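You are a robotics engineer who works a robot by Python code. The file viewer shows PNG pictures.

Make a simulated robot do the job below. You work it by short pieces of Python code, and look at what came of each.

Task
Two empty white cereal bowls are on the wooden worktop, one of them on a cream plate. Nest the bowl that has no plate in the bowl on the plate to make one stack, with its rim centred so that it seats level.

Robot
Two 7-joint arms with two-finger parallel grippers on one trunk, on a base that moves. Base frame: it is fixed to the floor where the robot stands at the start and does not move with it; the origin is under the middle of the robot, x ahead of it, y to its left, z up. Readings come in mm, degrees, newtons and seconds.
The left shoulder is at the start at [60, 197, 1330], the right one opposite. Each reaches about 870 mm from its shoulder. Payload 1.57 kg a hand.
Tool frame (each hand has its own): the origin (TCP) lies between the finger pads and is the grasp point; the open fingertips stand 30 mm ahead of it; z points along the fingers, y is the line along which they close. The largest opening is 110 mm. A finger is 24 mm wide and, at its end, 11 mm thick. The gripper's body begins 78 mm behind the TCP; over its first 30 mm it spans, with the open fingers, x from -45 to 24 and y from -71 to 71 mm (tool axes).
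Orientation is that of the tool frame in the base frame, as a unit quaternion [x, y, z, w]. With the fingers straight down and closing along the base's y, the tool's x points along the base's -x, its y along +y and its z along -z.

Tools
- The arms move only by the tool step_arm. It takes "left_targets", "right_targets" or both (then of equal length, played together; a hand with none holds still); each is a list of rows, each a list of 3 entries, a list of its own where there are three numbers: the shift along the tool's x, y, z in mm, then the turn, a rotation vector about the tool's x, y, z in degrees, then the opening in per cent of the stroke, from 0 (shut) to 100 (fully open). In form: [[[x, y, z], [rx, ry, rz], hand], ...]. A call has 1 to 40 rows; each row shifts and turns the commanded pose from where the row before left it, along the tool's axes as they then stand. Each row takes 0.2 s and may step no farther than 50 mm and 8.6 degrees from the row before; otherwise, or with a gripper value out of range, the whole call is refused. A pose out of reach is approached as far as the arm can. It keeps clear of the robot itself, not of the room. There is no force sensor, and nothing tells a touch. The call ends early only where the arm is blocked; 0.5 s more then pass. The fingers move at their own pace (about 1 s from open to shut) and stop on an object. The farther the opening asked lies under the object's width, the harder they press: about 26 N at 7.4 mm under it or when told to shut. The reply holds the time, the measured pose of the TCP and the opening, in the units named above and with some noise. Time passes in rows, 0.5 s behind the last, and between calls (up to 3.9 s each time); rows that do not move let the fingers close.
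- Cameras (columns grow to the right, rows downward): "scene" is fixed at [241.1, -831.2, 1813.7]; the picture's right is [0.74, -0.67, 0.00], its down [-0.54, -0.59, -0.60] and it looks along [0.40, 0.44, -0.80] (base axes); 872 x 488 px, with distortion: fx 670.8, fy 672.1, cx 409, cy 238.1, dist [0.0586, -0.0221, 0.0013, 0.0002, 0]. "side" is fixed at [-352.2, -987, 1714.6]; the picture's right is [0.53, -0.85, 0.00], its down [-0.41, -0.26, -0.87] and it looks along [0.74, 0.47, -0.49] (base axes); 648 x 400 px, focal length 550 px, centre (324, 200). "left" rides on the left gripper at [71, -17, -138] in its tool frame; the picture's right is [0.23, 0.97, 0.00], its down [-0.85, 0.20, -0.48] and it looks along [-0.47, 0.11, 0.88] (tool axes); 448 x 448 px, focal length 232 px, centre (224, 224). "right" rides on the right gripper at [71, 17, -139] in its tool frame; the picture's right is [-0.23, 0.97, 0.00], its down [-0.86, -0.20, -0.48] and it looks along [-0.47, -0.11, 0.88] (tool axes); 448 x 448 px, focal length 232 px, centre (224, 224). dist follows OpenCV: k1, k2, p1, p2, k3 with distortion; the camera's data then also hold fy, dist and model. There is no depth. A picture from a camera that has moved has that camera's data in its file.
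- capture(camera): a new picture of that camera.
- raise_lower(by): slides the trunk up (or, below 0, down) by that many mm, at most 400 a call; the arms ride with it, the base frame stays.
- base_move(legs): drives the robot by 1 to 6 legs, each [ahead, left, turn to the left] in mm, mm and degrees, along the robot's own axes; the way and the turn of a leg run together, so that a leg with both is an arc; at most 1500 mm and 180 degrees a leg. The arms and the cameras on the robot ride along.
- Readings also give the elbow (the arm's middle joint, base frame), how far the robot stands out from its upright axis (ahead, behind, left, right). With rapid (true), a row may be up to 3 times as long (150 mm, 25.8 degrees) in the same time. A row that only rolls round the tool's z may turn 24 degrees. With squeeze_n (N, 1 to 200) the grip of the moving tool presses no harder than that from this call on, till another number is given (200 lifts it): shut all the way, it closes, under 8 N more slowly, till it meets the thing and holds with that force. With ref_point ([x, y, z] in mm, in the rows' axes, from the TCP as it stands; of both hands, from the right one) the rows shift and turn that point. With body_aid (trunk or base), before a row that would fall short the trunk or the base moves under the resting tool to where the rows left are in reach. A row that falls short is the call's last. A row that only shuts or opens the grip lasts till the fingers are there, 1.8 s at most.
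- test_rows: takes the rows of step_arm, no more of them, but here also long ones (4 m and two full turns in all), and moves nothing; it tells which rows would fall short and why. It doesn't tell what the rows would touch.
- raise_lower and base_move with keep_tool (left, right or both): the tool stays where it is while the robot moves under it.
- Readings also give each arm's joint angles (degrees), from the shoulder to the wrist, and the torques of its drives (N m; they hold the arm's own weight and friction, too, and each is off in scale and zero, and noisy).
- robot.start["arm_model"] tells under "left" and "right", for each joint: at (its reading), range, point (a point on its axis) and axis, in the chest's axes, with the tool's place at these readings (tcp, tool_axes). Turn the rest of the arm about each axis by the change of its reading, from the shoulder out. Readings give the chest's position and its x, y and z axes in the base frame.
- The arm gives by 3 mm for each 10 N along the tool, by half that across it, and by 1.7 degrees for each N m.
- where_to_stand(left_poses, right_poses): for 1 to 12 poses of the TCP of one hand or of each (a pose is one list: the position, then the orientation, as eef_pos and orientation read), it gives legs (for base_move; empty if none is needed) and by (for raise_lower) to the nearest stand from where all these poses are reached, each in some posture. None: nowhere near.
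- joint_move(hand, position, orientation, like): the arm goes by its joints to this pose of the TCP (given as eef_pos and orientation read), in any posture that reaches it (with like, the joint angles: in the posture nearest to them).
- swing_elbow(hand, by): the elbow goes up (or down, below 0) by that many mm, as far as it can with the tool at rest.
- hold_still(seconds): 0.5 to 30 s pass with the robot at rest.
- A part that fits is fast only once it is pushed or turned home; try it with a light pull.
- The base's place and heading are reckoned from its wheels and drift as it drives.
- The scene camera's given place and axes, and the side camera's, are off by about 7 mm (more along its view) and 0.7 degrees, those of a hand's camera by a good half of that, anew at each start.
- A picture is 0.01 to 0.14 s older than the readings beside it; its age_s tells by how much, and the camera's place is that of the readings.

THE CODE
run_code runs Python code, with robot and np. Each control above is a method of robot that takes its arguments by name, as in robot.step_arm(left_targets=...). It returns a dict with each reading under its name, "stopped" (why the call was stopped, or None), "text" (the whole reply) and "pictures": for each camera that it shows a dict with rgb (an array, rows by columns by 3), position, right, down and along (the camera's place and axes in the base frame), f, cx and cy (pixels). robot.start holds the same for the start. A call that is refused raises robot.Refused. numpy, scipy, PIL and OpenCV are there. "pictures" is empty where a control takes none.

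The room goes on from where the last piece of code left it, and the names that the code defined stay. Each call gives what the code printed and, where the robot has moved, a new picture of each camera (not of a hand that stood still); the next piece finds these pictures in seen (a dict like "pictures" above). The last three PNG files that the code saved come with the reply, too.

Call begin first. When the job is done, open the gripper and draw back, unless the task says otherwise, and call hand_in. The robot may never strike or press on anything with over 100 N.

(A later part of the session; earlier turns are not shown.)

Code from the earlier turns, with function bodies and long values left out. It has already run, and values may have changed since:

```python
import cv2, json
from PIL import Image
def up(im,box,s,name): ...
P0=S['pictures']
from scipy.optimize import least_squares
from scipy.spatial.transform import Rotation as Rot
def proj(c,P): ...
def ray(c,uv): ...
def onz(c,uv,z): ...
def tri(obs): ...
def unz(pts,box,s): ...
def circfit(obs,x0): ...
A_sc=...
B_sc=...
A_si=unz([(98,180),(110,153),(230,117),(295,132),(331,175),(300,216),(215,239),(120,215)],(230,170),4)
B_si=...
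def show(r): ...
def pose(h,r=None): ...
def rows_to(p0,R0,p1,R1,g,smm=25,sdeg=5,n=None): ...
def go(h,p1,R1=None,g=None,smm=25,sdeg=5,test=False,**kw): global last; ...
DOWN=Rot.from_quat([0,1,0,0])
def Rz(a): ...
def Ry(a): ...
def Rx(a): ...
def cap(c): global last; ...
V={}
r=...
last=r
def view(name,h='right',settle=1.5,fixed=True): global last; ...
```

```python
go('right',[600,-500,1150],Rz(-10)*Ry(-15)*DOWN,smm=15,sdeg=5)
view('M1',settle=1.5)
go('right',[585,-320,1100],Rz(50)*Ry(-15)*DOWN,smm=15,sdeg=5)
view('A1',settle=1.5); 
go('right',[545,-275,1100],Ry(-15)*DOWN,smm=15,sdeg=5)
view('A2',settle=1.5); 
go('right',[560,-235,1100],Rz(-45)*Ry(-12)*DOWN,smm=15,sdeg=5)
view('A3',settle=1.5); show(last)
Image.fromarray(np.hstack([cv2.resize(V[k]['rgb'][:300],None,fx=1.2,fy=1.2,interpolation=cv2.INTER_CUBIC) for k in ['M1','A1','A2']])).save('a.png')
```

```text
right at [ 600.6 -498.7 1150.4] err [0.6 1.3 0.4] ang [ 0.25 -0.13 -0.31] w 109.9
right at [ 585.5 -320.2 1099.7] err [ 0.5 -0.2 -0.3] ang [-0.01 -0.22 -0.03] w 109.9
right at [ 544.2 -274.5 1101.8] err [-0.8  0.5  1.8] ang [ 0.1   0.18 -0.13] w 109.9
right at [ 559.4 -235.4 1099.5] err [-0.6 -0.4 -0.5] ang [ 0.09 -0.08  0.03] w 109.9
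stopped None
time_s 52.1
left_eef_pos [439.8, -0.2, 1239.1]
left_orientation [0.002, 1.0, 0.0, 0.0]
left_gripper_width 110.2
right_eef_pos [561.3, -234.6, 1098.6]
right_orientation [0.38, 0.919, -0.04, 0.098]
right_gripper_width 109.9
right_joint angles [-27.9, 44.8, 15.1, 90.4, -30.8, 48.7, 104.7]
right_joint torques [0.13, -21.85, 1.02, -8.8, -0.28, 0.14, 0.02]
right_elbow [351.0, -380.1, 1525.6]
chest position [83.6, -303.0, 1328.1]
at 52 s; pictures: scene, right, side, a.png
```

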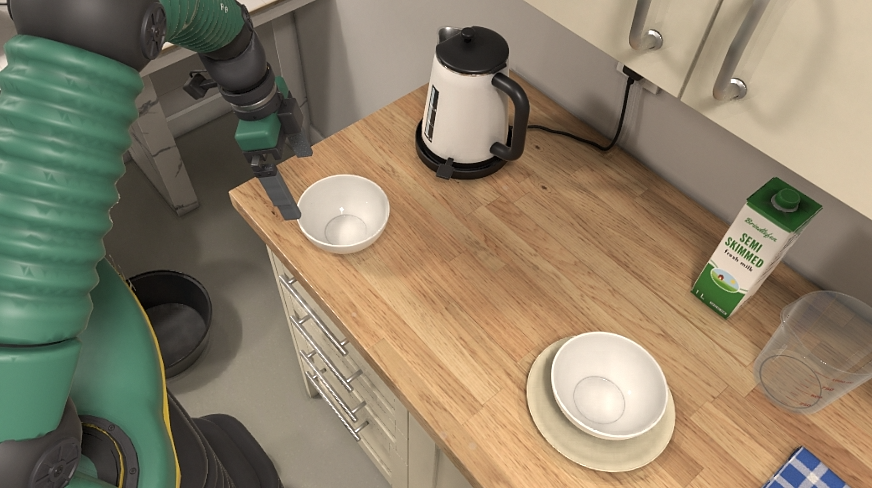

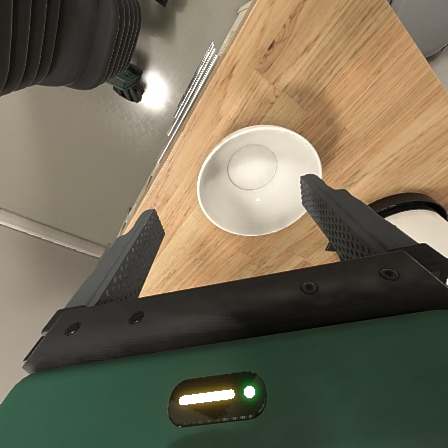

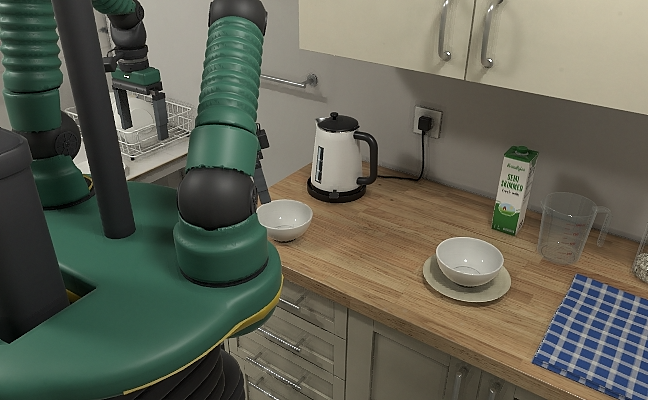

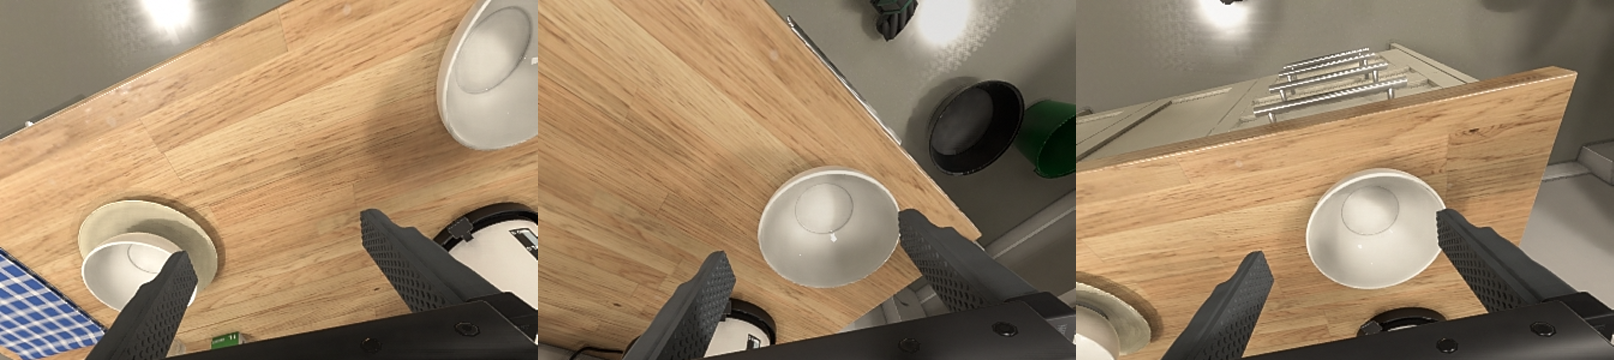

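```python
X0,X1,Y0,Y1=470,1000,-1000,-50
def ortho(c,z,res=1.0):
    xs=np.arange(X0,X1,res);ys=np.arange(Y0,Y1,res)
    XX,YY=np.meshgrid(xs,ys,indexing='ij')
    P=np.stack([XX.ravel(),YY.ravel(),np.full(XX.size,z)],1)
    uv=proj(c,P); uv[(P-c['position'])@c['along']<30]=-100
    uv=uv.reshape(*XX.shape,2).astype(np.float32)
    im=cv2.remap(c['rgb'],uv[...,0],uv[...,1],cv2.INTER_CUBIC,borderValue=0)
    return im
def woodmask(im):
    f=cv2.GaussianBlur(im,(0,0),1).astype(float)
    return ((f[...,0]-f[...,2])/(f[...,0]+1)>0.25)&(f[...,0]>80)&((f[...,0]-f[...,1])/(f[...,0]+1)>0.11)
cams={k:V[k] for k in ['B1','B2','B3','M1','A1','A2','A3','L1']}
cams['scene']=P0['scene']; cams['side']=P0['side']
O={k:ortho(c,935) for k,c in cams.items()}
ks=list(O)
Image.fromarray(cv2.resize(np.vstack([np.hstack([O[ks[i]],O[ks[i+1]]]) for i in range(0,10,2)]),None,fx=0.6,fy=0.6,interpolation=cv2.INTER_AREA)).save('a.png')
def hp(im):
    g=cv2.cvtColor(im,cv2.COLOR_RGB2GRAY).astype(np.float32); g=np.log(g+5)
    return cv2.GaussianBlur(g,(0,0),1.2)-cv2.GaussianBlur(g,(0,0),6)
def matches(cams,z,sr=22,h=22,thr=0.7):
    O={k:ortho(c,z) for k,c in cams.items()}; ks=list(O)
    H={k:hp(O[k]) for k in ks}; M={k:cv2.erode(woodmask(O[k]).astype(np.uint8),np.ones((2*h+9,2*h+9),np.uint8)) for k in ks}
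    out=[]
    for ia,a in enumerate(ks):
        for b in ks[ia+1:]:
            n=0
            for i in range(h+sr,X1-X0-h-sr,22):
                for j in range(h+sr,Y1-Y0-h-sr,22):
                    if not(M[a][i,j] and M[b][i,j]): continue
                    t=H[a][i-h:i+h+1,j-h:j+h+1]; s=H[b][i-h-sr:i+h+sr+1,j-h-sr:j+h+sr+1]
                    m=cv2.matchTemplate(s,t,cv2.TM_CCOEFF_NORMED); _,mx,_,(v,u)=cv2.minMaxLoc(m)
                    if mx<thr or u in(0,2*sr) or v in(0,2*sr): continue
                    du=0.5*(m[u-1,v]-m[u+1,v])/(m[u-1,v]-2*mx+m[u+1,v]); dv=0.5*(m[u,v-1]-m[u,v+1])/(m[u,v-1]-2*mx+m[u,v+1])
                    pa=[X0+i,Y0+j,z]; pb=[X0+i+u-sr+du,Y0+j+v-sr+dv,z]
                    out.append((a,b,proj(cams[a],pa)[0],proj(cams[b],pb)[0],np.array(pb)-pa)); n+=1
            if n: print(a,b,n,np.median([o[4] for o in out[-n:]],0)[:2],end=' | ')
    return out
MT=matches(cams,935)
```

```text
B1 B2 43 [  0.03 -10.25] | B1 B3 23 [4.13 7.98] | B1 M1 86 [-1.37 14.13] | B1 A1 20 [-2.82 20.7 ] | B1 A2 1 [-8.85  8.1 ] | B1 A3 1 [-3.9  19.97] | B1 L1 25 [-6.74 12.18] | B1 scene 93 [-4.21  0.32] | B1 side 91 [-7.91  7.92] | B2 B3 29 [ 5.19 17.55] | B2 M1 3 [-1.35 20.53] | B2 A2 1 [-7.01  1.11] | B2 scene 97 [ 0.39 10.37] | B2 side 68 [-2.96 12.43] | B3 M1 39 [-6.15  6.49] | B3 A2 2 [-12.92  20.89] | B3 L1 1 [-13.2   4.9] | B3 scene 41 [-3.7  -8.86] | B3 side 22 [-4.74 -2.58] | M1 A1 69 [-1.43  5.96] | M1 A2 47 [-4.86 14.84] | M1 A3 14 [-0.99 21.15] | M1 L1 77 [-4.72 -0.71] | M1 scene 225 [ -1.68 -11.89] | M1 side 184 [-2.84 -3.63] | A1 A2 30 [-3.82  8.99] | A1 A3 36 [ 0.22 15.21] | A1 L1 53 [-1.59 -5.95] | A1 scene 115 [ -0.41 -13.21] | A1 side 77 [ 1.1  -4.63] | A2 A3 24 [3.92 6.29] | A2 L1 50 [  0.   -15.13] | A2 scene 28 [ -1.34 -19.03] | A2 side 70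 [ -2.25 -12.69] | A3 L1 7 [  0.89 -17.14] | A3 scene 20 [ -0.19 -16.46] | A3 side 21 [  0.76 -18.64] | L1 scene 118 [-1.96 -7.39] | L1 side 100 [-3.15  1.68] | scene side 253 [0.85 8.72] |
at 52 s; pictures: a.png
```

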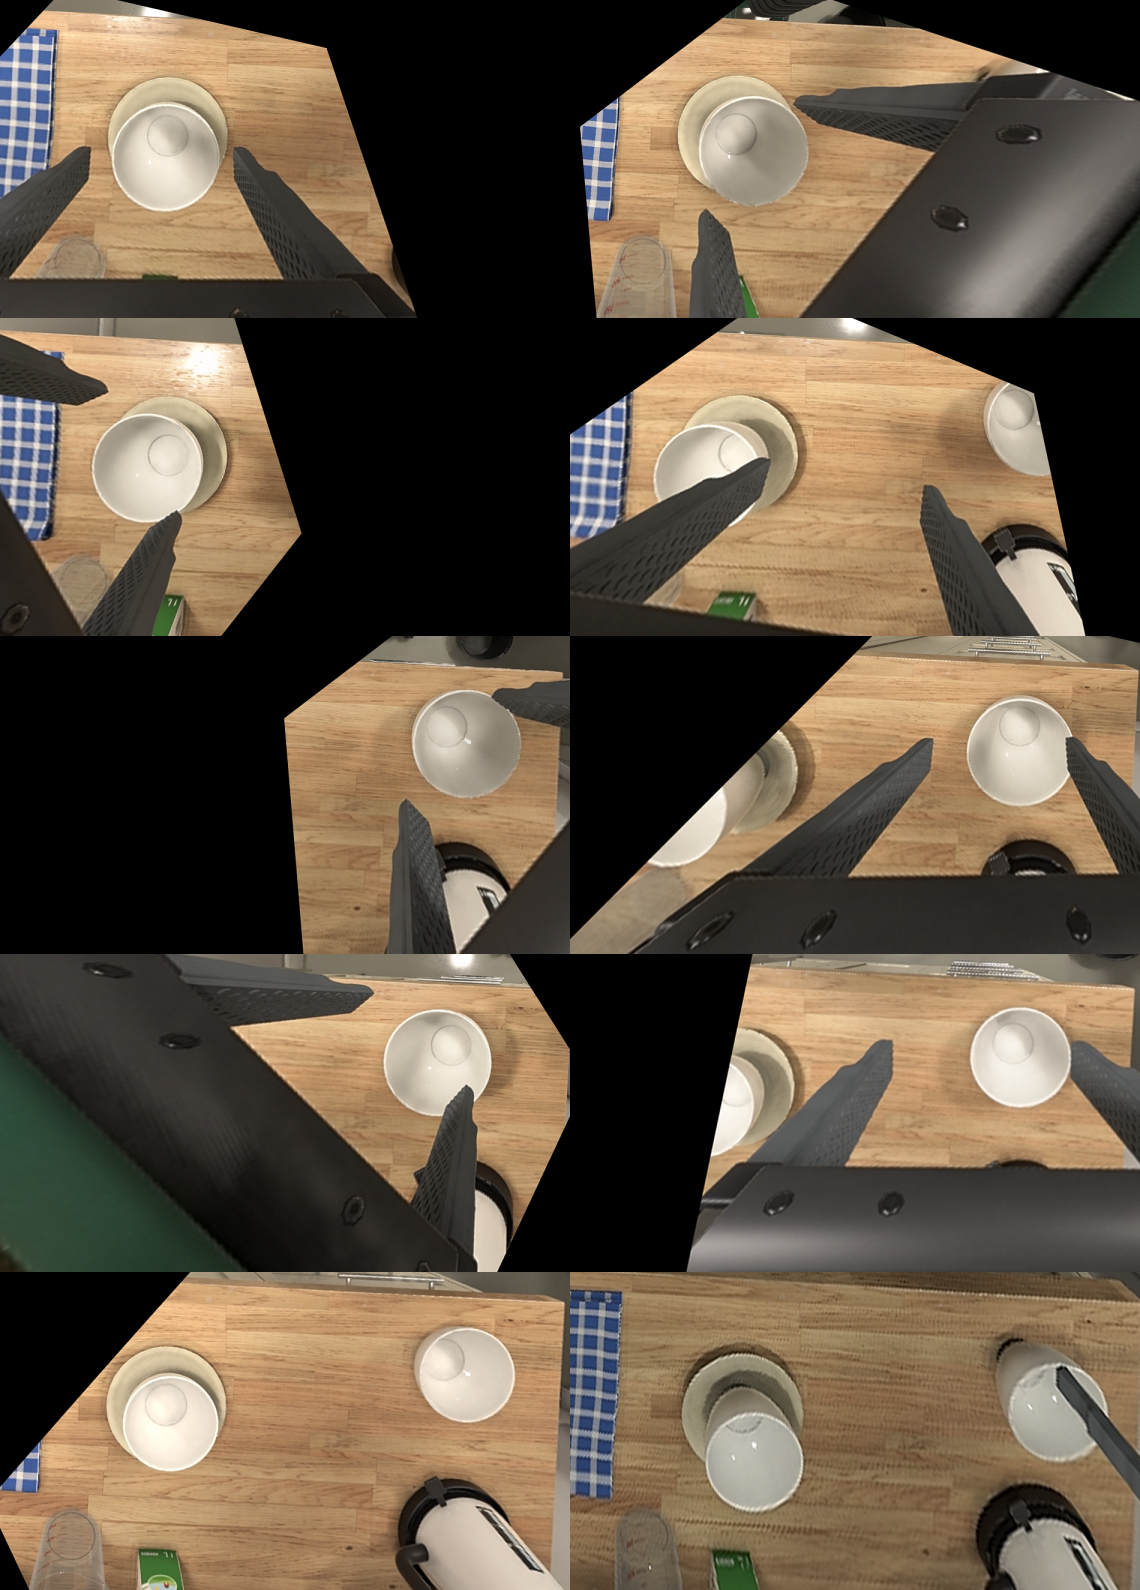

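```python
def camR(c): return np.stack([c['right'],c['down'],c['along']],1)
def corr(c,d):
    R=Rot.from_matrix(camR(c)).as_matrix(); c=dict(c)
    c['position']=c['position']+R@d[:3]; R=R@Rot.from_rotvec(np.radians(d[3:6])).as_matrix()
    c['right'],c['down'],c['along']=R[:,0],R[:,1],R[:,2]; return c
def bundle(cams,MT):
    hk=[k for k in cams if k not in('scene','side')]
    groups={}
    for a,b,ua,ub,_ in MT: groups.setdefault((a,b),[]).append(np.r_[ua,ub])
    groups={k:np.array(v) for k,v in groups.items() if len(v)>=5}
    def build(x):
        C={'right':x[1:7],'left':x[7:13],'scene':x[13:19],'side':x[19:25]}
        cc={k:corr(cams[k],C[k]) for k in('scene','side')}
        for i,k in enumerate(hk): cc[k]=corr(corr(cams[k],C[cams[k]['hand']]),x[25+6*i:31+6*i])
        return cc,C
    sig=np.r_[[3]*3,[.4]*3,[3]*3,[.4]*3,[5,5,8],[.6]*3,[5,5,8],[.6]*3,np.tile([.8]*3+[.15]*3,len(hk))]
    def res(x):
        cc,_=build(x); out=[x[1:]/sig]
        for (a,b),g in groups.items():
            d=(onz(cc[a],g[:,:2],x[0])-onz(cc[b],g[:,2:],x[0]))[:,:2].ravel()
            out.append(np.sign(d)*np.sqrt(np.log1p(d*d))/1.0)
        return np.concatenate(out)
    def res0(x):
        cc,_=build(x); out=[x[1:]/sig]
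        for (a,b),g in groups.items():
            out.append((onz(cc[a],g[:,:2],x[0])-onz(cc[b],g[:,2:],x[0]))[:,:2].ravel()/2)
        return np.concatenate(out)
    x=np.zeros(25+6*len(hk)); x[0]=925
    r=least_squares(res0,x,loss='soft_l1'); r=least_squares(res,r.x)
    cc,C=build(r.x); print('z',r.x[0],'med res',np.median(np.abs(r.fun[len(sig):])),'sd z',np.sqrt(np.linalg.inv(r.jac.T@r.jac)[0,0]))
    for k in C: print(k,C[k])
    print(r.x[25:].reshape(-1,6))
    return cc,C,r.x[0]
cc,C,ZT=bundle(cams,MT)
MT2=matches(cc,ZT,sr=6); print()
cc,C,ZT=bundle(cams,MT2)
```

```text
z 913.7464919354566 med res 0.18648745887255708 sd z 2.0191285092023015
right [-4.01  0.2   0.    0.08  0.24  0.17]
left [ 5.15  1.7  -0.02 -0.22 -0.01 -0.21]
scene [ 0.94 -0.37  2.38  0.11  0.12  0.11]
side [-0.73 -0.91  3.94 -0.51  0.27 -0.17]
[[ 0.14 -0.29  0.05  0.02 -0.   -0.06]
 [-0.33  0.63  0.31  0.    0.05  0.1 ]
 [-0.4  -0.15 -0.25 -0.07 -0.04 -0.02]
 [ 0.13  0.31 -0.79  0.01  0.03  0.03]
 [ 0.16 -0.61 -0.33  0.11  0.    0.02]
 [-0.43 -0.36  0.32 -0.02 -0.03 -0.05]
 [ 0.45  0.48  0.68 -0.05  0.02  0.02]
 [ 0.37  0.12 -0.   -0.03 -0.   -0.03]]
scene side 273 [0.04 0.03] | scene B1 122 [0.01 0.03] | scene B2 127 [ 0.01 -0.03] | scene B3 59 [ 0.03 -0.09] | scene M1 246 [-0.01  0.02] | scene A1 134 [-0.03  0.08] | scene A2 108 [0.03 0.05] | scene A3 67 [-0.02  0.13] | scene L1 128 [ 0.   -0.04] | side B1 129 [0.   0.08] | side B2 126 [-0.05  0.04] | side B3 47 [0.01 0.01] | side M1 223 [-0.03 -0.01] | side A1 102 [-0.06  0.01] | side A2 97 [-0.    0.12] | side A3 47 [-0.05  0.08] | side L1 113 [-0.02 -0.03] | B1 B2 60 [-0.02 -0.06] | B1 B3 30 [-0.02 -0.09] | B1 M1 111 [ 0.01 -0.05] | B1 A1 36 [ 0.01 -0.01] | B1 A2 39 [0.   0.05] | B1 A3 27 [0.01 0.06] | B1 L1 39 [ 0.03 -0.04] | B2 B3 43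 [-0.03  0.08] | B2 M1 106 [-0.03  0.09] | B2 A1 16 [ 0.06 -0.01] | B2 A2 26 [ 0.33 -0.04] | B2 L1 45 [ 0.15 -0.07] | B3 M1 56 [-0.06  0.13] | B3 A2 5 [-0.06 -0.49] | B3 L1 2 [-0.04  0.68] | M1 A1 82 [0.03 0.08] | M1 A2 69 [0.01 0.14] | M1 A3 33 [-0.04  0.13] | M1 L1 94 [-0.    0.01] | A1 A2 46 [ 0.   -0.05] | A1 A3 47 [0.02 0.07] | A1 L1 66 [ 0.03 -0.14] | A2 A3 36 [0.07 0.08] | A2 L1 76 [-0.03 -0.05] | A3 L1 33 [-0.06 -0.24] | 
z 913.1531402932665 med res 0.09028560946463847 sd z 2.005515264819005
right [-3.99 -0.11 -0.15  0.07  0.22  0.16]
left [ 5.19  1.71 -0.21 -0.19  0.   -0.2 ]
scene [ 0.57 -0.19  1.56  0.11  0.14  0.1 ]
side [-0.83 -0.51  2.5  -0.51  0.27 -0.18]
[[-0.12 -0.14  0.11  0.03 -0.01 -0.07]
 [-0.2   0.62  0.22  0.02  0.01  0.08]
 [-0.4  -0.17 -0.3  -0.12 -0.05 -0.03]
 [ 0.2   0.36 -0.81  0.01  0.02  0.03]
 [ 0.1  -0.6  -0.28  0.13  0.05  0.02]
 [-0.37 -0.34  0.25  0.01 -0.01 -0.04]
 [ 0.52  0.28  0.81 -0.06  0.02  0.03]
 [ 0.37  0.12 -0.01 -0.03  0.   -0.03]]
at 52 s; pictures: none, as the robot has not moved
```

```python
from scipy.ndimage import map_coordinates
def circ(p,th,dr=0,tilt=(0,0)):
    q=np.stack([(p[3]+dr)*np.cos(th),(p[3]+dr)*np.sin(th),0*th],1)
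    return Rot.from_rotvec(np.radians([tilt[0],tilt[1],0])).apply(q)+p[:3]
def draw(c,curves,box,s):
    x0,y0,x1,y1=box
    im=cv2.resize(c['rgb'][y0:y1,x0:x1],None,fx=s,fy=s,interpolation=cv2.INTER_CUBIC).copy()
    for P,col in curves:
        for u in (proj(c,P)-[x0,y0]+0.5)*s-0.5: cv2.circle(im,(int(round(u[0])),int(round(u[1]))),1,col,-1)
    return im
def crop(c,P,curves,size=450,pad=12):
    uv=proj(c,P); m=(uv.min(0)+uv.max(0))/2; h=int((uv.max(0)-uv.min(0)).max()/2+pad)
    c2=dict(c); c2['rgb']=cv2.copyMakeBorder(c['rgb'],300,300,300,300,cv2.BORDER_CONSTANT); c2['cx']=c['cx']+300;c2['cy']=c['cy']+300
    x0,y0=int(m[0])-h+300,int(m[1])-h+300
    return cv2.resize(draw(c2,curves,(x0,y0,x0+2*h,y0+2*h),size/(2*h)),(size,size))
A,s=circfit([(cc['scene'],A_sc),(cc['side'],A_si)],[550,-250,950,70]);print(A,s)
B,s=circfit([(cc['scene'],B_sc),(cc['side'],B_si)],[650,-750,950,70]);print(B,s)
TH=np.linspace(0,2*np.pi,48,endpoint=False)
Image.fromarray(np.vstack([np.hstack([crop(cc[k],circ(A,TH),[(circ(A,TH),(255,0,0))]) for k in ['A1','A2','A3']]),np.hstack([crop(cc[k],circ(B,TH),[(circ(B,TH),(255,0,0))]) for k in ['B1','B2','B3']])])).save('a.png')
```

```text
[ 625.08 -254.37  981.38   74.92] 0.6091564666965571
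[ 696.63 -723.13  987.25   74.98] 0.8608503502133459
at 52 s; pictures: a.png
```

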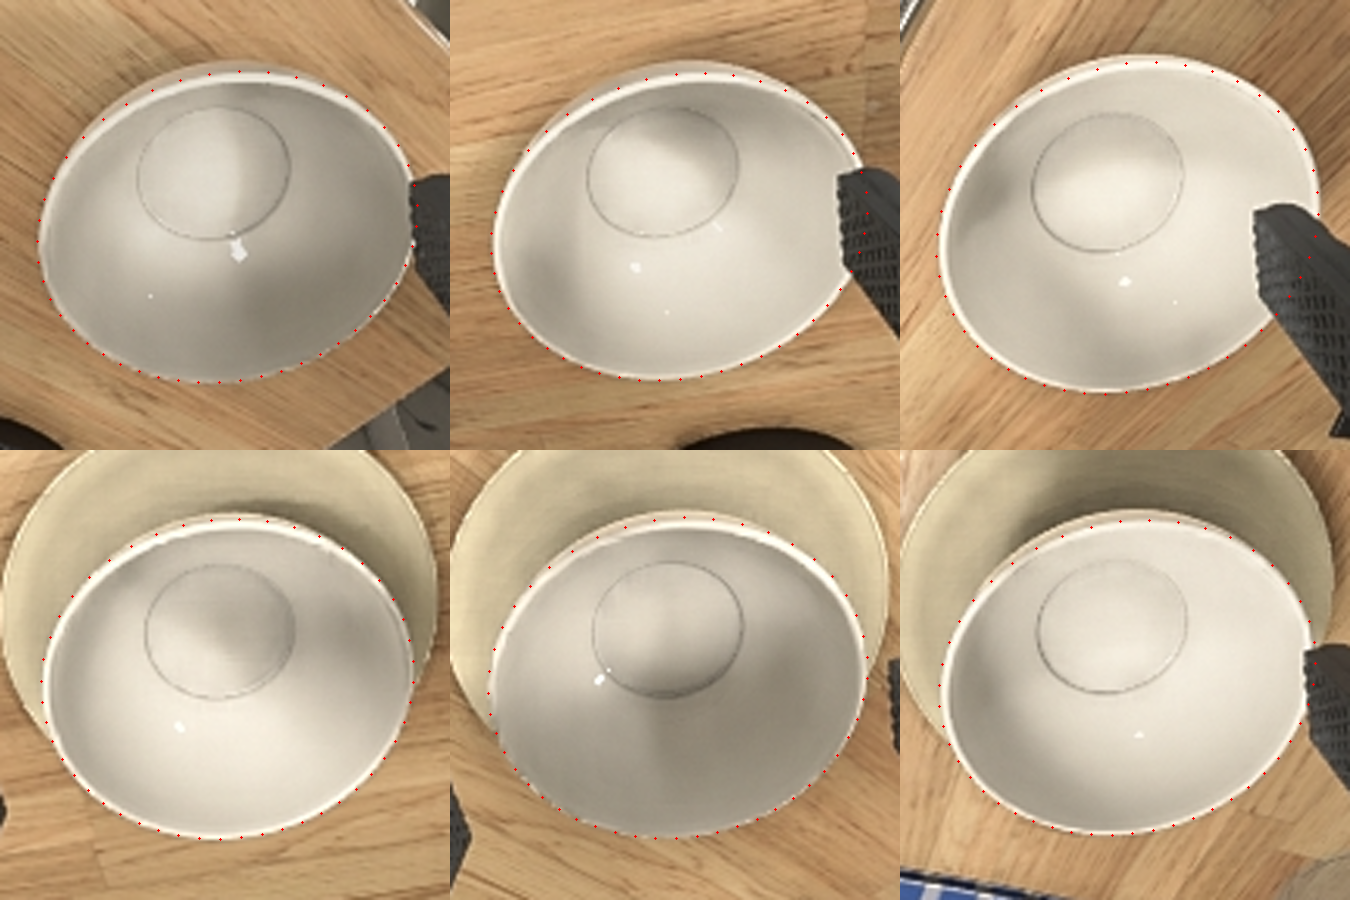

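```python
def gray(c): return cv2.cvtColor(c['rgb'],cv2.COLOR_RGB2GRAY).astype(float)
def ringscore(cs,p,sign=-1):
    th=np.linspace(0,2*np.pi,90,endpoint=False); s=0
    for c in cs:
        g=gray(c); v=[map_coordinates(g,proj(c,circ(p,th,d))[:,::-1].T,order=1) for d in(-2,0,2)]
        s+=np.mean(np.clip(sign*(v[1]-(v[0]+v[2])/2),-20,20))
    return s
from scipy.optimize import minimize
for nm,Bw,kk in(('A',A,['A1','A2','A3']),('B',B,['B1','B2','B3'])):
    cs=[cc[k] for k in kk]
    best=max((ringscore(cs,np.array([Bw[0],Bw[1],z,r])),z,r) for z in np.arange(Bw[2]-68,Bw[2]-48,1.5) for r in np.arange(30,42,1))
    o=minimize(lambda p:-ringscore(cs,p),[Bw[0],Bw[1],best[1],best[2]],method='Nelder-Mead',options=dict(initial_simplex=np.array([Bw[0],Bw[1],best[1],best[2]])+np.vstack([np.zeros(4),np.eye(4)])))
    print(nm,o.x,o.fun,'depth',Bw[2]-o.x[2])
sd=np.mean([V[k]['side']['rgb'].astype(float) for k in ['A1','A2','A3','M1']],0).astype(np.uint8)
sd2=np.mean([V[k]['side']['rgb'].astype(float) for k in ['B1','B2','B3']],0).astype(np.uint8)
cS=dict(cc['side']); cS['rgb']=sd; cS2=dict(cS); cS2['rgb']=sd2
def prof(Bw,pr): return [(circ(np.array([Bw[0],Bw[1],Bw[2]-d,r]),np.linspace(0,6.283,60)),(255,0,0)) for d,r in pr]
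Image.fromarray(np.hstack([crop(cS2,circ(A,TH)-[0,0,20],[],800,8),crop(cS,circ(B,TH)-[0,0,20],[],800,8)])).save('a.png')
for c,Bw in((cS2,A),(cS,B)):
    uv=proj(c,circ(Bw,TH)-[0,0,20]); m=(uv.min(0)+uv.max(0))/2; h=int((uv.max(0)-uv.min(0)).max()/2+8); print(int(m[0])-h,int(m[1])-h,2*h)
```

```text
A [ 625.23 -253.7   923.48   34.43] -43.219183529308765 depth 57.89731227702464
B [ 697.05 -723.21  929.41   34.37] -42.31160287600643 depth 57.84085775969959
247 184 72
427 221 82
at 52 s; pictures: a.png
```

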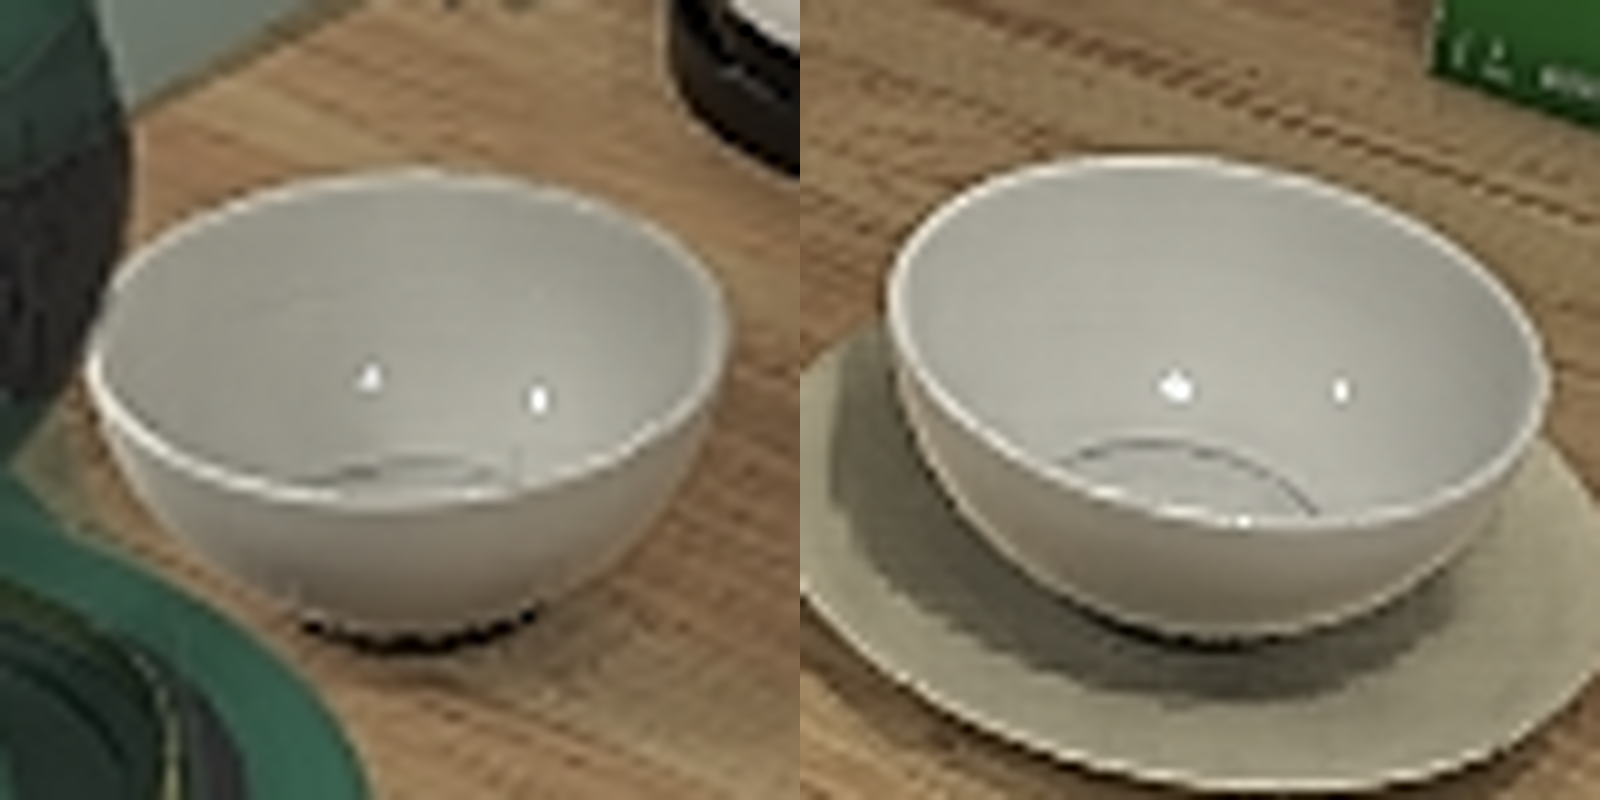

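```python
silA=unz([(90,385),(110,425),(135,468),(165,512),(205,555),(250,592),(300,620),(545,607),(600,573),(650,520),(690,455),(715,390)],(247,184),800/72)
silB=unz([(95,340),(105,395),(130,455),(170,515),(225,568),(290,610),(360,633),(490,632),(560,610),(620,575),(680,515),(720,450)],(427,221),800/82)
silAs=unz([(200,495),(250,555),(320,600),(430,623),(540,600),(620,550),(680,480)],(270,150),6)
for c,sil,Bw in((cS2,silA,A),(cS,silB,B),(cc['scene'],silAs,A)):
    print([ (d,round(float(np.hypot(*(onz(c,sil,Bw[2]-d)[:,:2]-Bw[:2]).T).min()),1)) for d in range(0,66,5)])
th=np.linspace(0,2*np.pi,8)
# rim thickness from hand views: radial brightness profile
for k,Bw in(('B1',B),('B3',B),('A2',A)):
    c=cc[k]; g=gray(c); a0=np.arctan2(*(c['position'][:2]-Bw[:2])[::-1])
    th=a0+np.linspace(-.5,.5,20)
    print(k,[(float(d),int(map_coordinates(g,proj(c,circ(Bw,th,d))[:,::-1].T,order=1).mean())) for d in np.arange(-8,4,1)])
```

```text
[(0, 75.4), (5, 73.5), (10, 71.8), (15, 70.6), (20, 67.9), (25, 66.0), (30, 63.3), (35, 60.8), (40, 57.2), (45, 53.9), (50, 49.7), (55, 45.4), (60, 39.8), (65, 34.9)]
[(0, 74.4), (5, 72.8), (10, 71.9), (15, 71.4), (20, 69.0), (25, 67.2), (30, 64.9), (35, 62.1), (40, 58.5), (45, 54.8), (50, 49.7), (55, 44.7), (60, 38.4), (65, 31.7)]
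[(0, 75.6), (5, 74.1), (10, 72.7), (15, 71.3), (20, 69.5), (25, 67.0), (30, 64.3), (35, 61.5), (40, 58.1), (45, 54.7), (50, 51.3), (55, 48.0), (60, 44.7), (65, 41.4)]
B1 [(-8.0, 186), (-7.0, 184), (-6.0, 181), (-5.0, 179), (-4.0, 193), (-3.0, 233), (-2.0, 251), (-1.0, 241), (0.0, 212), (1.0, 199), (2.0, 171), (3.0, 143)]
B3 [(-8.0, 216), (-7.0, 214), (-6.0, 214), (-5.0, 213), (-4.0, 214), (-3.0, 219), (-2.0, 233), (-1.0, 233), (0.0, 206), (1.0, 192), (2.0, 193), (3.0, 175)]
A2 [(-8.0, 161), (-7.0, 159), (-6.0, 159), (-5.0, 158), (-4.0, 171), (-3.0, 212), (-2.0, 238), (-1.0, 233), (0.0, 200), (1.0, 180), (2.0, 178), (3.0, 170)]
at 52 s; pictures: none, as the robot has not moved
```

```python
A[:2]=[625.2,-254.0]; B[:2]=[696.9,-723.2]
AZ=160; LEAN=18
er=np.array([np.cos(np.radians(AZ)),np.sin(np.radians(AZ)),0])
RG=Rz(AZ-90)*Rx(-LEAN)*DOWN; uz=RG.apply([0,0,1]); print(RG.as_matrix())
rimA=A[:3]+72.5*er
def gpos(depth): return rimA-uz*(30-depth)
go('left',[420,80,1238],smm=15)
go('right',[560,-240,1110],Rz(10)*Ry(-12)*DOWN,smm=15,sdeg=6)
go('right',gpos(-40),RG,test=True)
go('right',gpos(-40),RG,g=28,smm=10,sdeg=5)
view('G0',settle=2); show(last)
def cal(c): return corr(c,C[c['hand']])
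def fx(c,k):
    d=dict(cc[k]); d['rgb']=c[k]['rgb']; return d
c=cal(V['G0'])
tp,tR=V['G0']['tp'],V['G0']['tR']; w=V['G0']['w']
tips=tp+tR.apply([[x,s*w/2,30] for s in(-1,1) for x in(-12,-6,0,6,12)])
Image.fromarray(draw(c,[(circ(A,TH),(255,0,0)),(tips,(0,255,0))],(20,60,340,300),4)).save('a.png')
Image.fromarray(np.hstack([crop(fx(V['G0'],k),circ(A,TH)+[0,0,30],[(circ(A,TH),(255,0,0)),(tips,(0,255,0))],700,25) for k in('scene','side')])).save('b.png')
```

```text
[[-0.34 -0.89  0.29]
 [-0.94  0.33 -0.11]
 [ 0.   -0.31 -0.95]]
left at [ 417.3   82.7 1240. ] err [-2.7  2.7  2. ] ang [0. 0. 0.] w 110.2
right at [ 558.3 -240.  1111.4] err [-1.7  0.   1.4] ang [-0.32  0.1   0.23] w 109.9
every row is in reach
right at [ 538.6 -222.3 1047.1] err [ 1.85 -0.49 -0.85] ang [ 0.12  0.18 -0.08] w 30.7
stopped None
time_s 61.9
left_eef_pos [417.5, 82.7, 1239.8]
left_orientation [0.002, 1.0, 0.0, 0.0]
left_gripper_width 110.2
right_eef_pos [538.4, -221.8, 1046.2]
right_orientation [-0.567, 0.809, -0.131, 0.089]
right_gripper_width 30.7
right_joint angles [-21.6, 50.0, 28.5, 101.4, -64.2, 42.0, 22.2]
right_joint torques [0.02, -20.92, 2.42, -7.14, -0.36, 0.23, -0.01]
right_elbow [373.8, -390.7, 1506.4]
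chest position [83.9, -303.4, 1328.1]
at 62 s; pictures: scene, right, left, side, a.png, b.png
```

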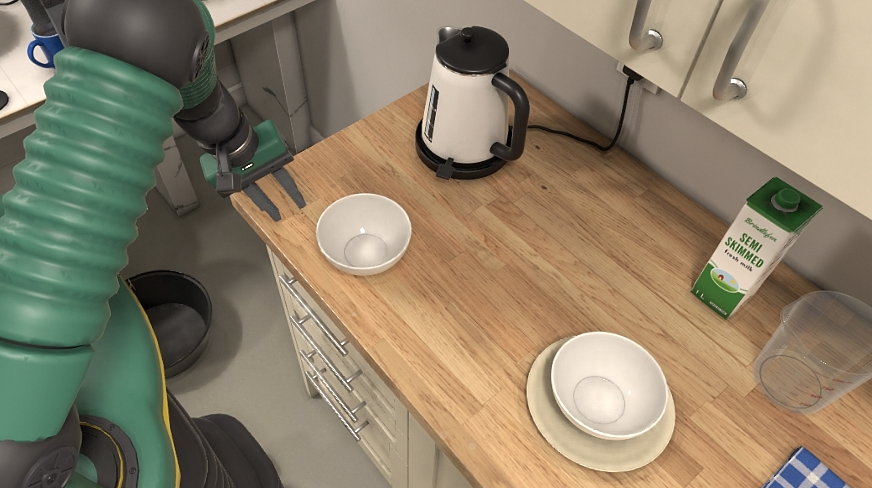

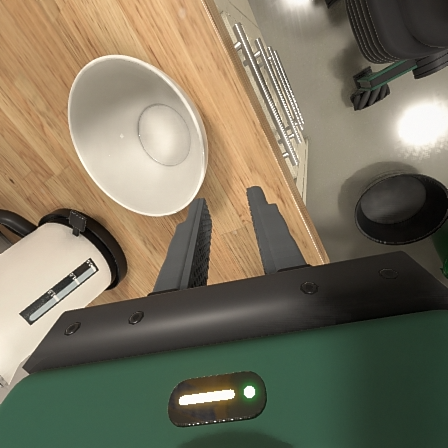

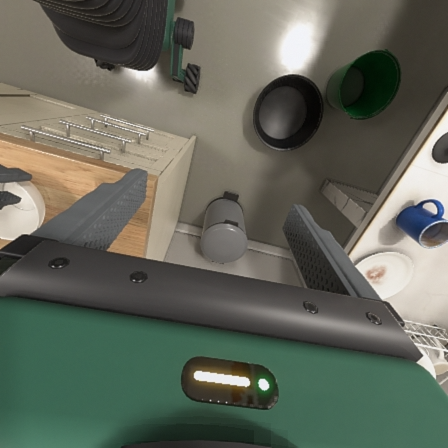

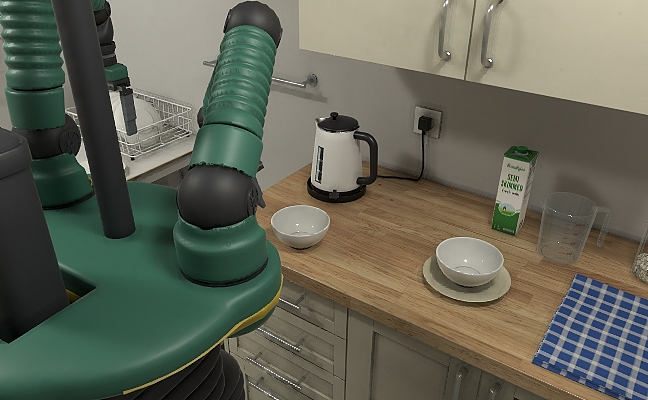

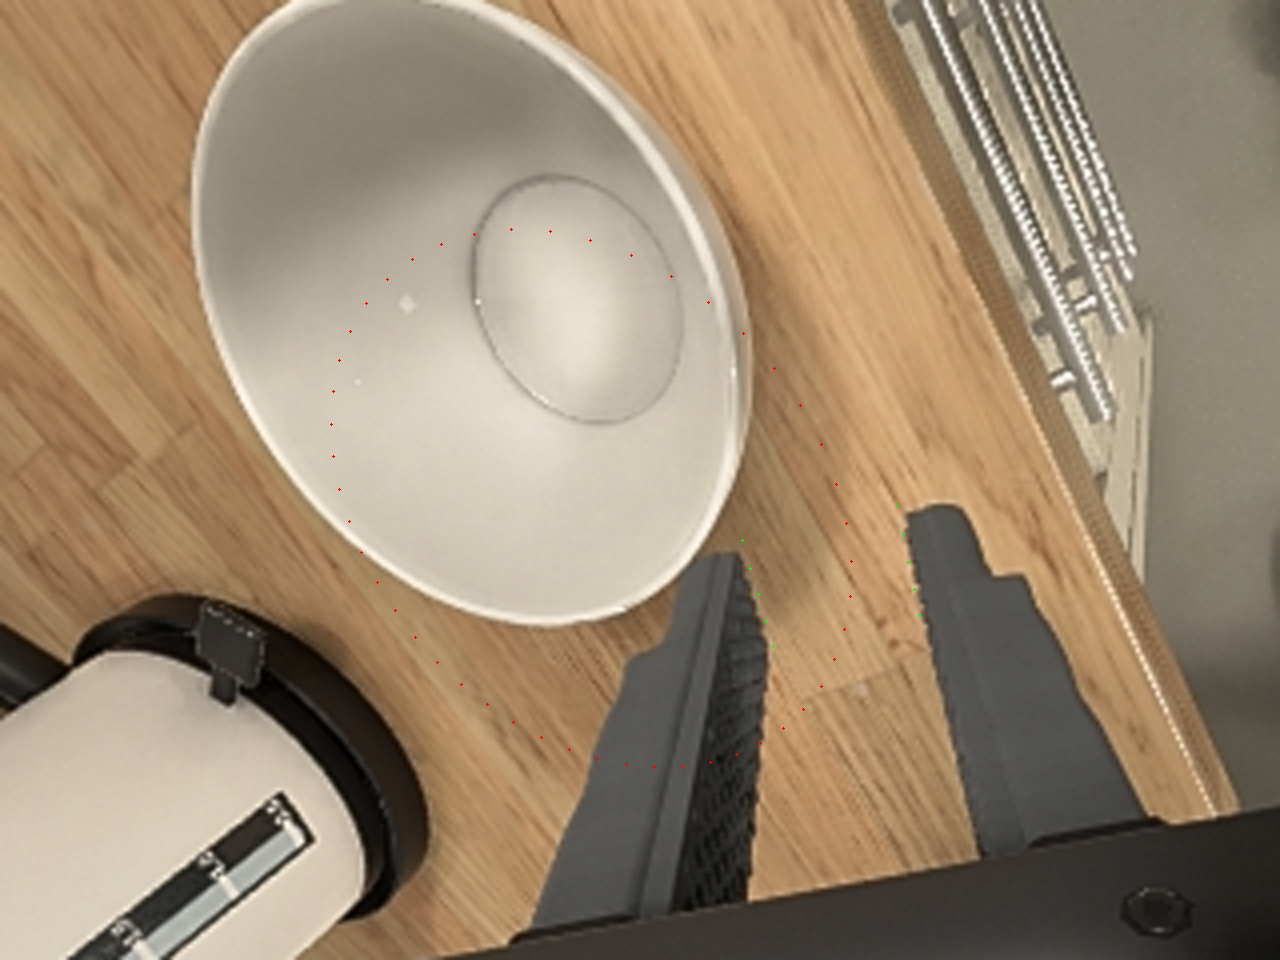

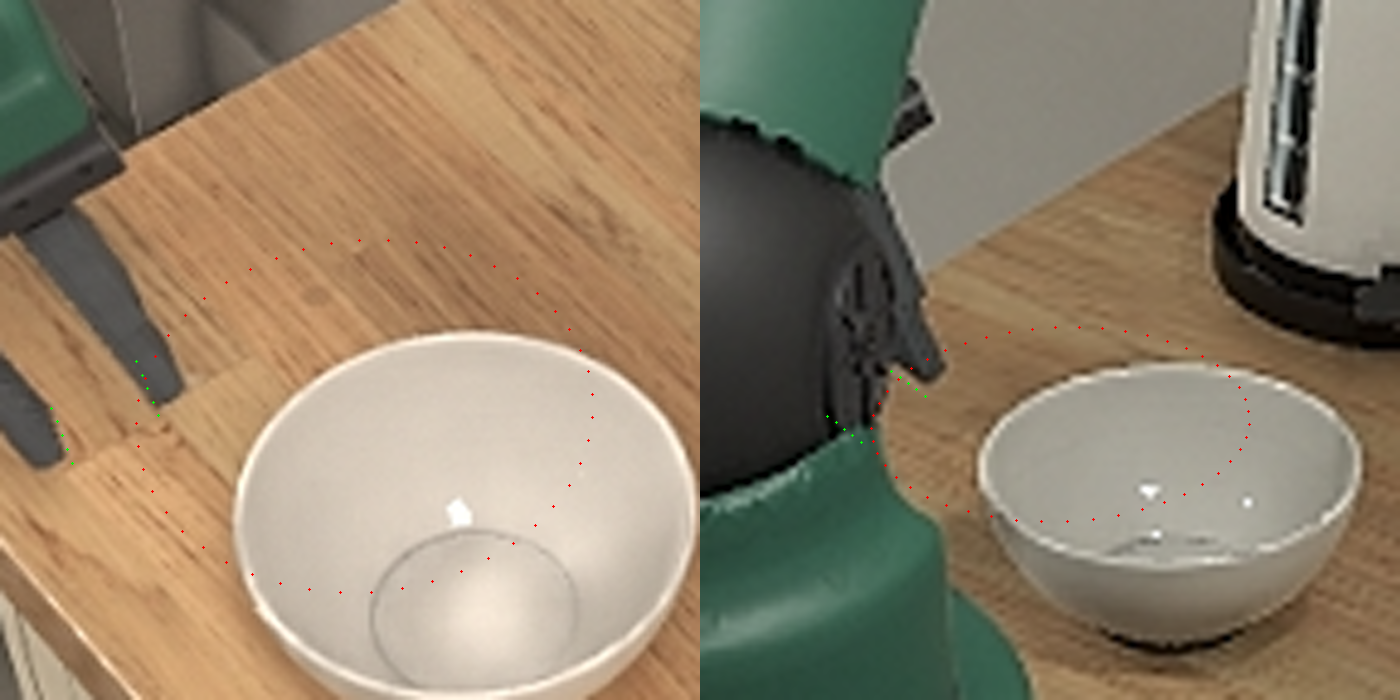

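```python
# clearance of the commanded path (fingers taken as fully open)
p0=np.array([558.3,-240,1111.4]);R0=Rz(10)*Ry(-12)*DOWN; dv=(R0.inv()*RG).as_rotvec()
print('lowest fingertip z on path',min((p0+(gpos(-40)-p0)*t+(R0*Rot.from_rotvec(dv*t)).apply([[x,y,30] for x in(-12,12) for y in(-66,66)]))[:,2].min() for t in np.linspace(0,1,30)))
def nm(f,x0,st): 
    x0=np.array(x0,float); return minimize(f,x0,method='Nelder-Mead',options=dict(initial_simplex=x0+np.vstack([np.zeros(len(x0)),np.diag(st)]),xatol=0.02,fatol=0.002))
def findring(cs,x0,y0,z,rng=20):
    gs=[gray(c) for c in cs]; th=np.linspace(0,2*np.pi,60,endpoint=False)
    def sc(x,y):
        s=0
        for c,g in zip(cs,gs):
            v=[map_coordinates(g,proj(c,circ(np.array([x,y,z,34.4]),th,d))[:,::-1].T,order=1) for d in(-2,0,2)]
            s+=np.mean(np.clip((v[0]+v[2])/2-v[1],-15,15))
        return s
    b=max((sc(x,y),x,y) for x in np.arange(x0-rng,x0+rng,1.5) for y in np.arange(y0-rng,y0+rng,1.5))
    o=nm(lambda p:-sc(*p),b[1:],[1,1]); return o.x,-o.fun
g0=onz(cc['scene'],[(366,250)],923.5)[0];print(g0)
for cs in([cal(V['G0'])],[fx(V['G0'],'scene')]): print(findring(cs,g0[0],g0[1],923.5))
print('B',findring([fx(V['G0'],'scene')],B[0],B[1],929.4,6))
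view('G0b',settle=3)
for cs in([cal(V['G0b'])],[fx(V['G0b'],'scene')]): print(findring(cs,g0[0],g0[1],923.5))
```

```text
lowest fingertip z on path 999.0242822171463
[ 625.02 -307.56  923.5 ]
(array([ 622.74, -306.59]), np.float64(14.229232182170758))
(array([ 623.19, -307.31]), np.float64(7.753966253419945))
B (array([ 697.12, -723.03]), np.float64(14.23165165714914))
(array([ 622.77, -306.6 ]), np.float64(14.476201120987774))
(array([ 623.25, -307.23]), np.float64(7.840072809459145))
at 65 s; pictures: scene, side
```

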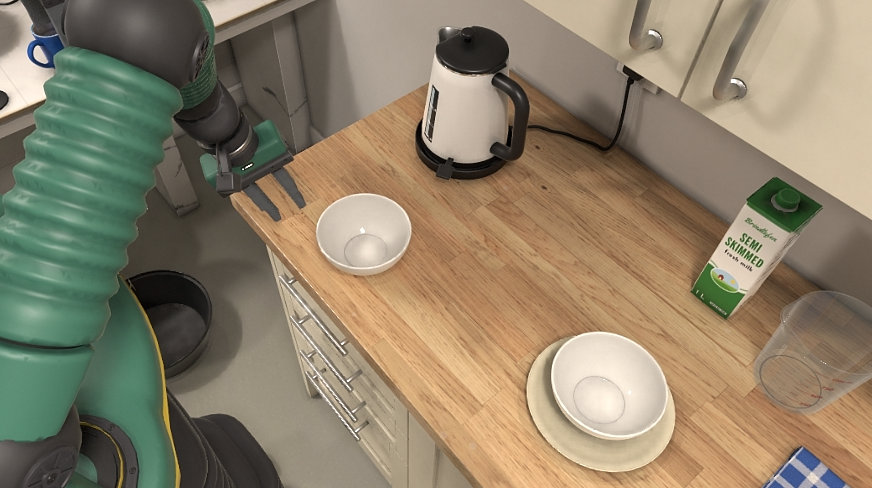

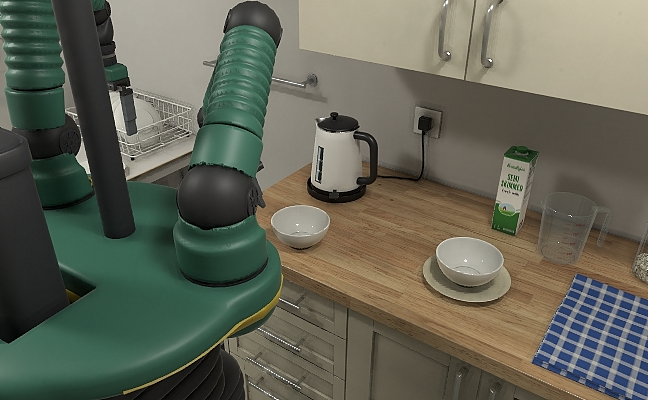

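```python
A[:2]=[622.9,-306.8]; rimA=A[:3]+72.5*er
go('right',gpos(-40),RG,smm=8)
go('right',gpos(-12),RG,smm=6)
view('G1',settle=2)
def check(name,Bw,box=(20,40,340,280)):
    v=V[name]; c=cal(v); tp,tR,w=v['tp'],v['tR'],v['w']
    tips=tp+tR.apply([[x,s*w/2,30] for s in(-1,1) for x in(-12,-6,0,6,12)])
    Image.fromarray(draw(c,[(circ(Bw,TH),(255,0,0)),(tips,(0,255,0))],box,4)).save('a.png')
    Image.fromarray(np.hstack([crop(fx(v,k),circ(Bw,TH),[(circ(Bw,TH),(255,0,0)),(tips,(0,255,0))],700,25) for k in('scene','side')])).save('b.png')
check('G1',A)
for cs in([cal(V['G1'])],[fx(V['G1'],'scene')]): print(findring(cs,A[0],A[1],923.5,8))
print(V['G1']['tR'].inv().apply(rimA-V['G1']['tp']))
```

```text
right at [ 532.8 -277.  1049.4] err [-1.65 -2.39  1.45] ang [-0.31  0.01 -0.05] w 30.7
right at [ 543.8 -274.2 1019.8] err [ 1.22  3.36 -1.52] ang [ 0.23 -0.15  0.07] w 30.7
(array([ 622.15, -307.31]), np.float64(12.785043526851961))
(array([ 623.08, -307.82]), np.float64(7.560422472553017))
[ 3.21 -0.38 40.78]
at 70 s; pictures: scene, right, side, a.png, b.png
```

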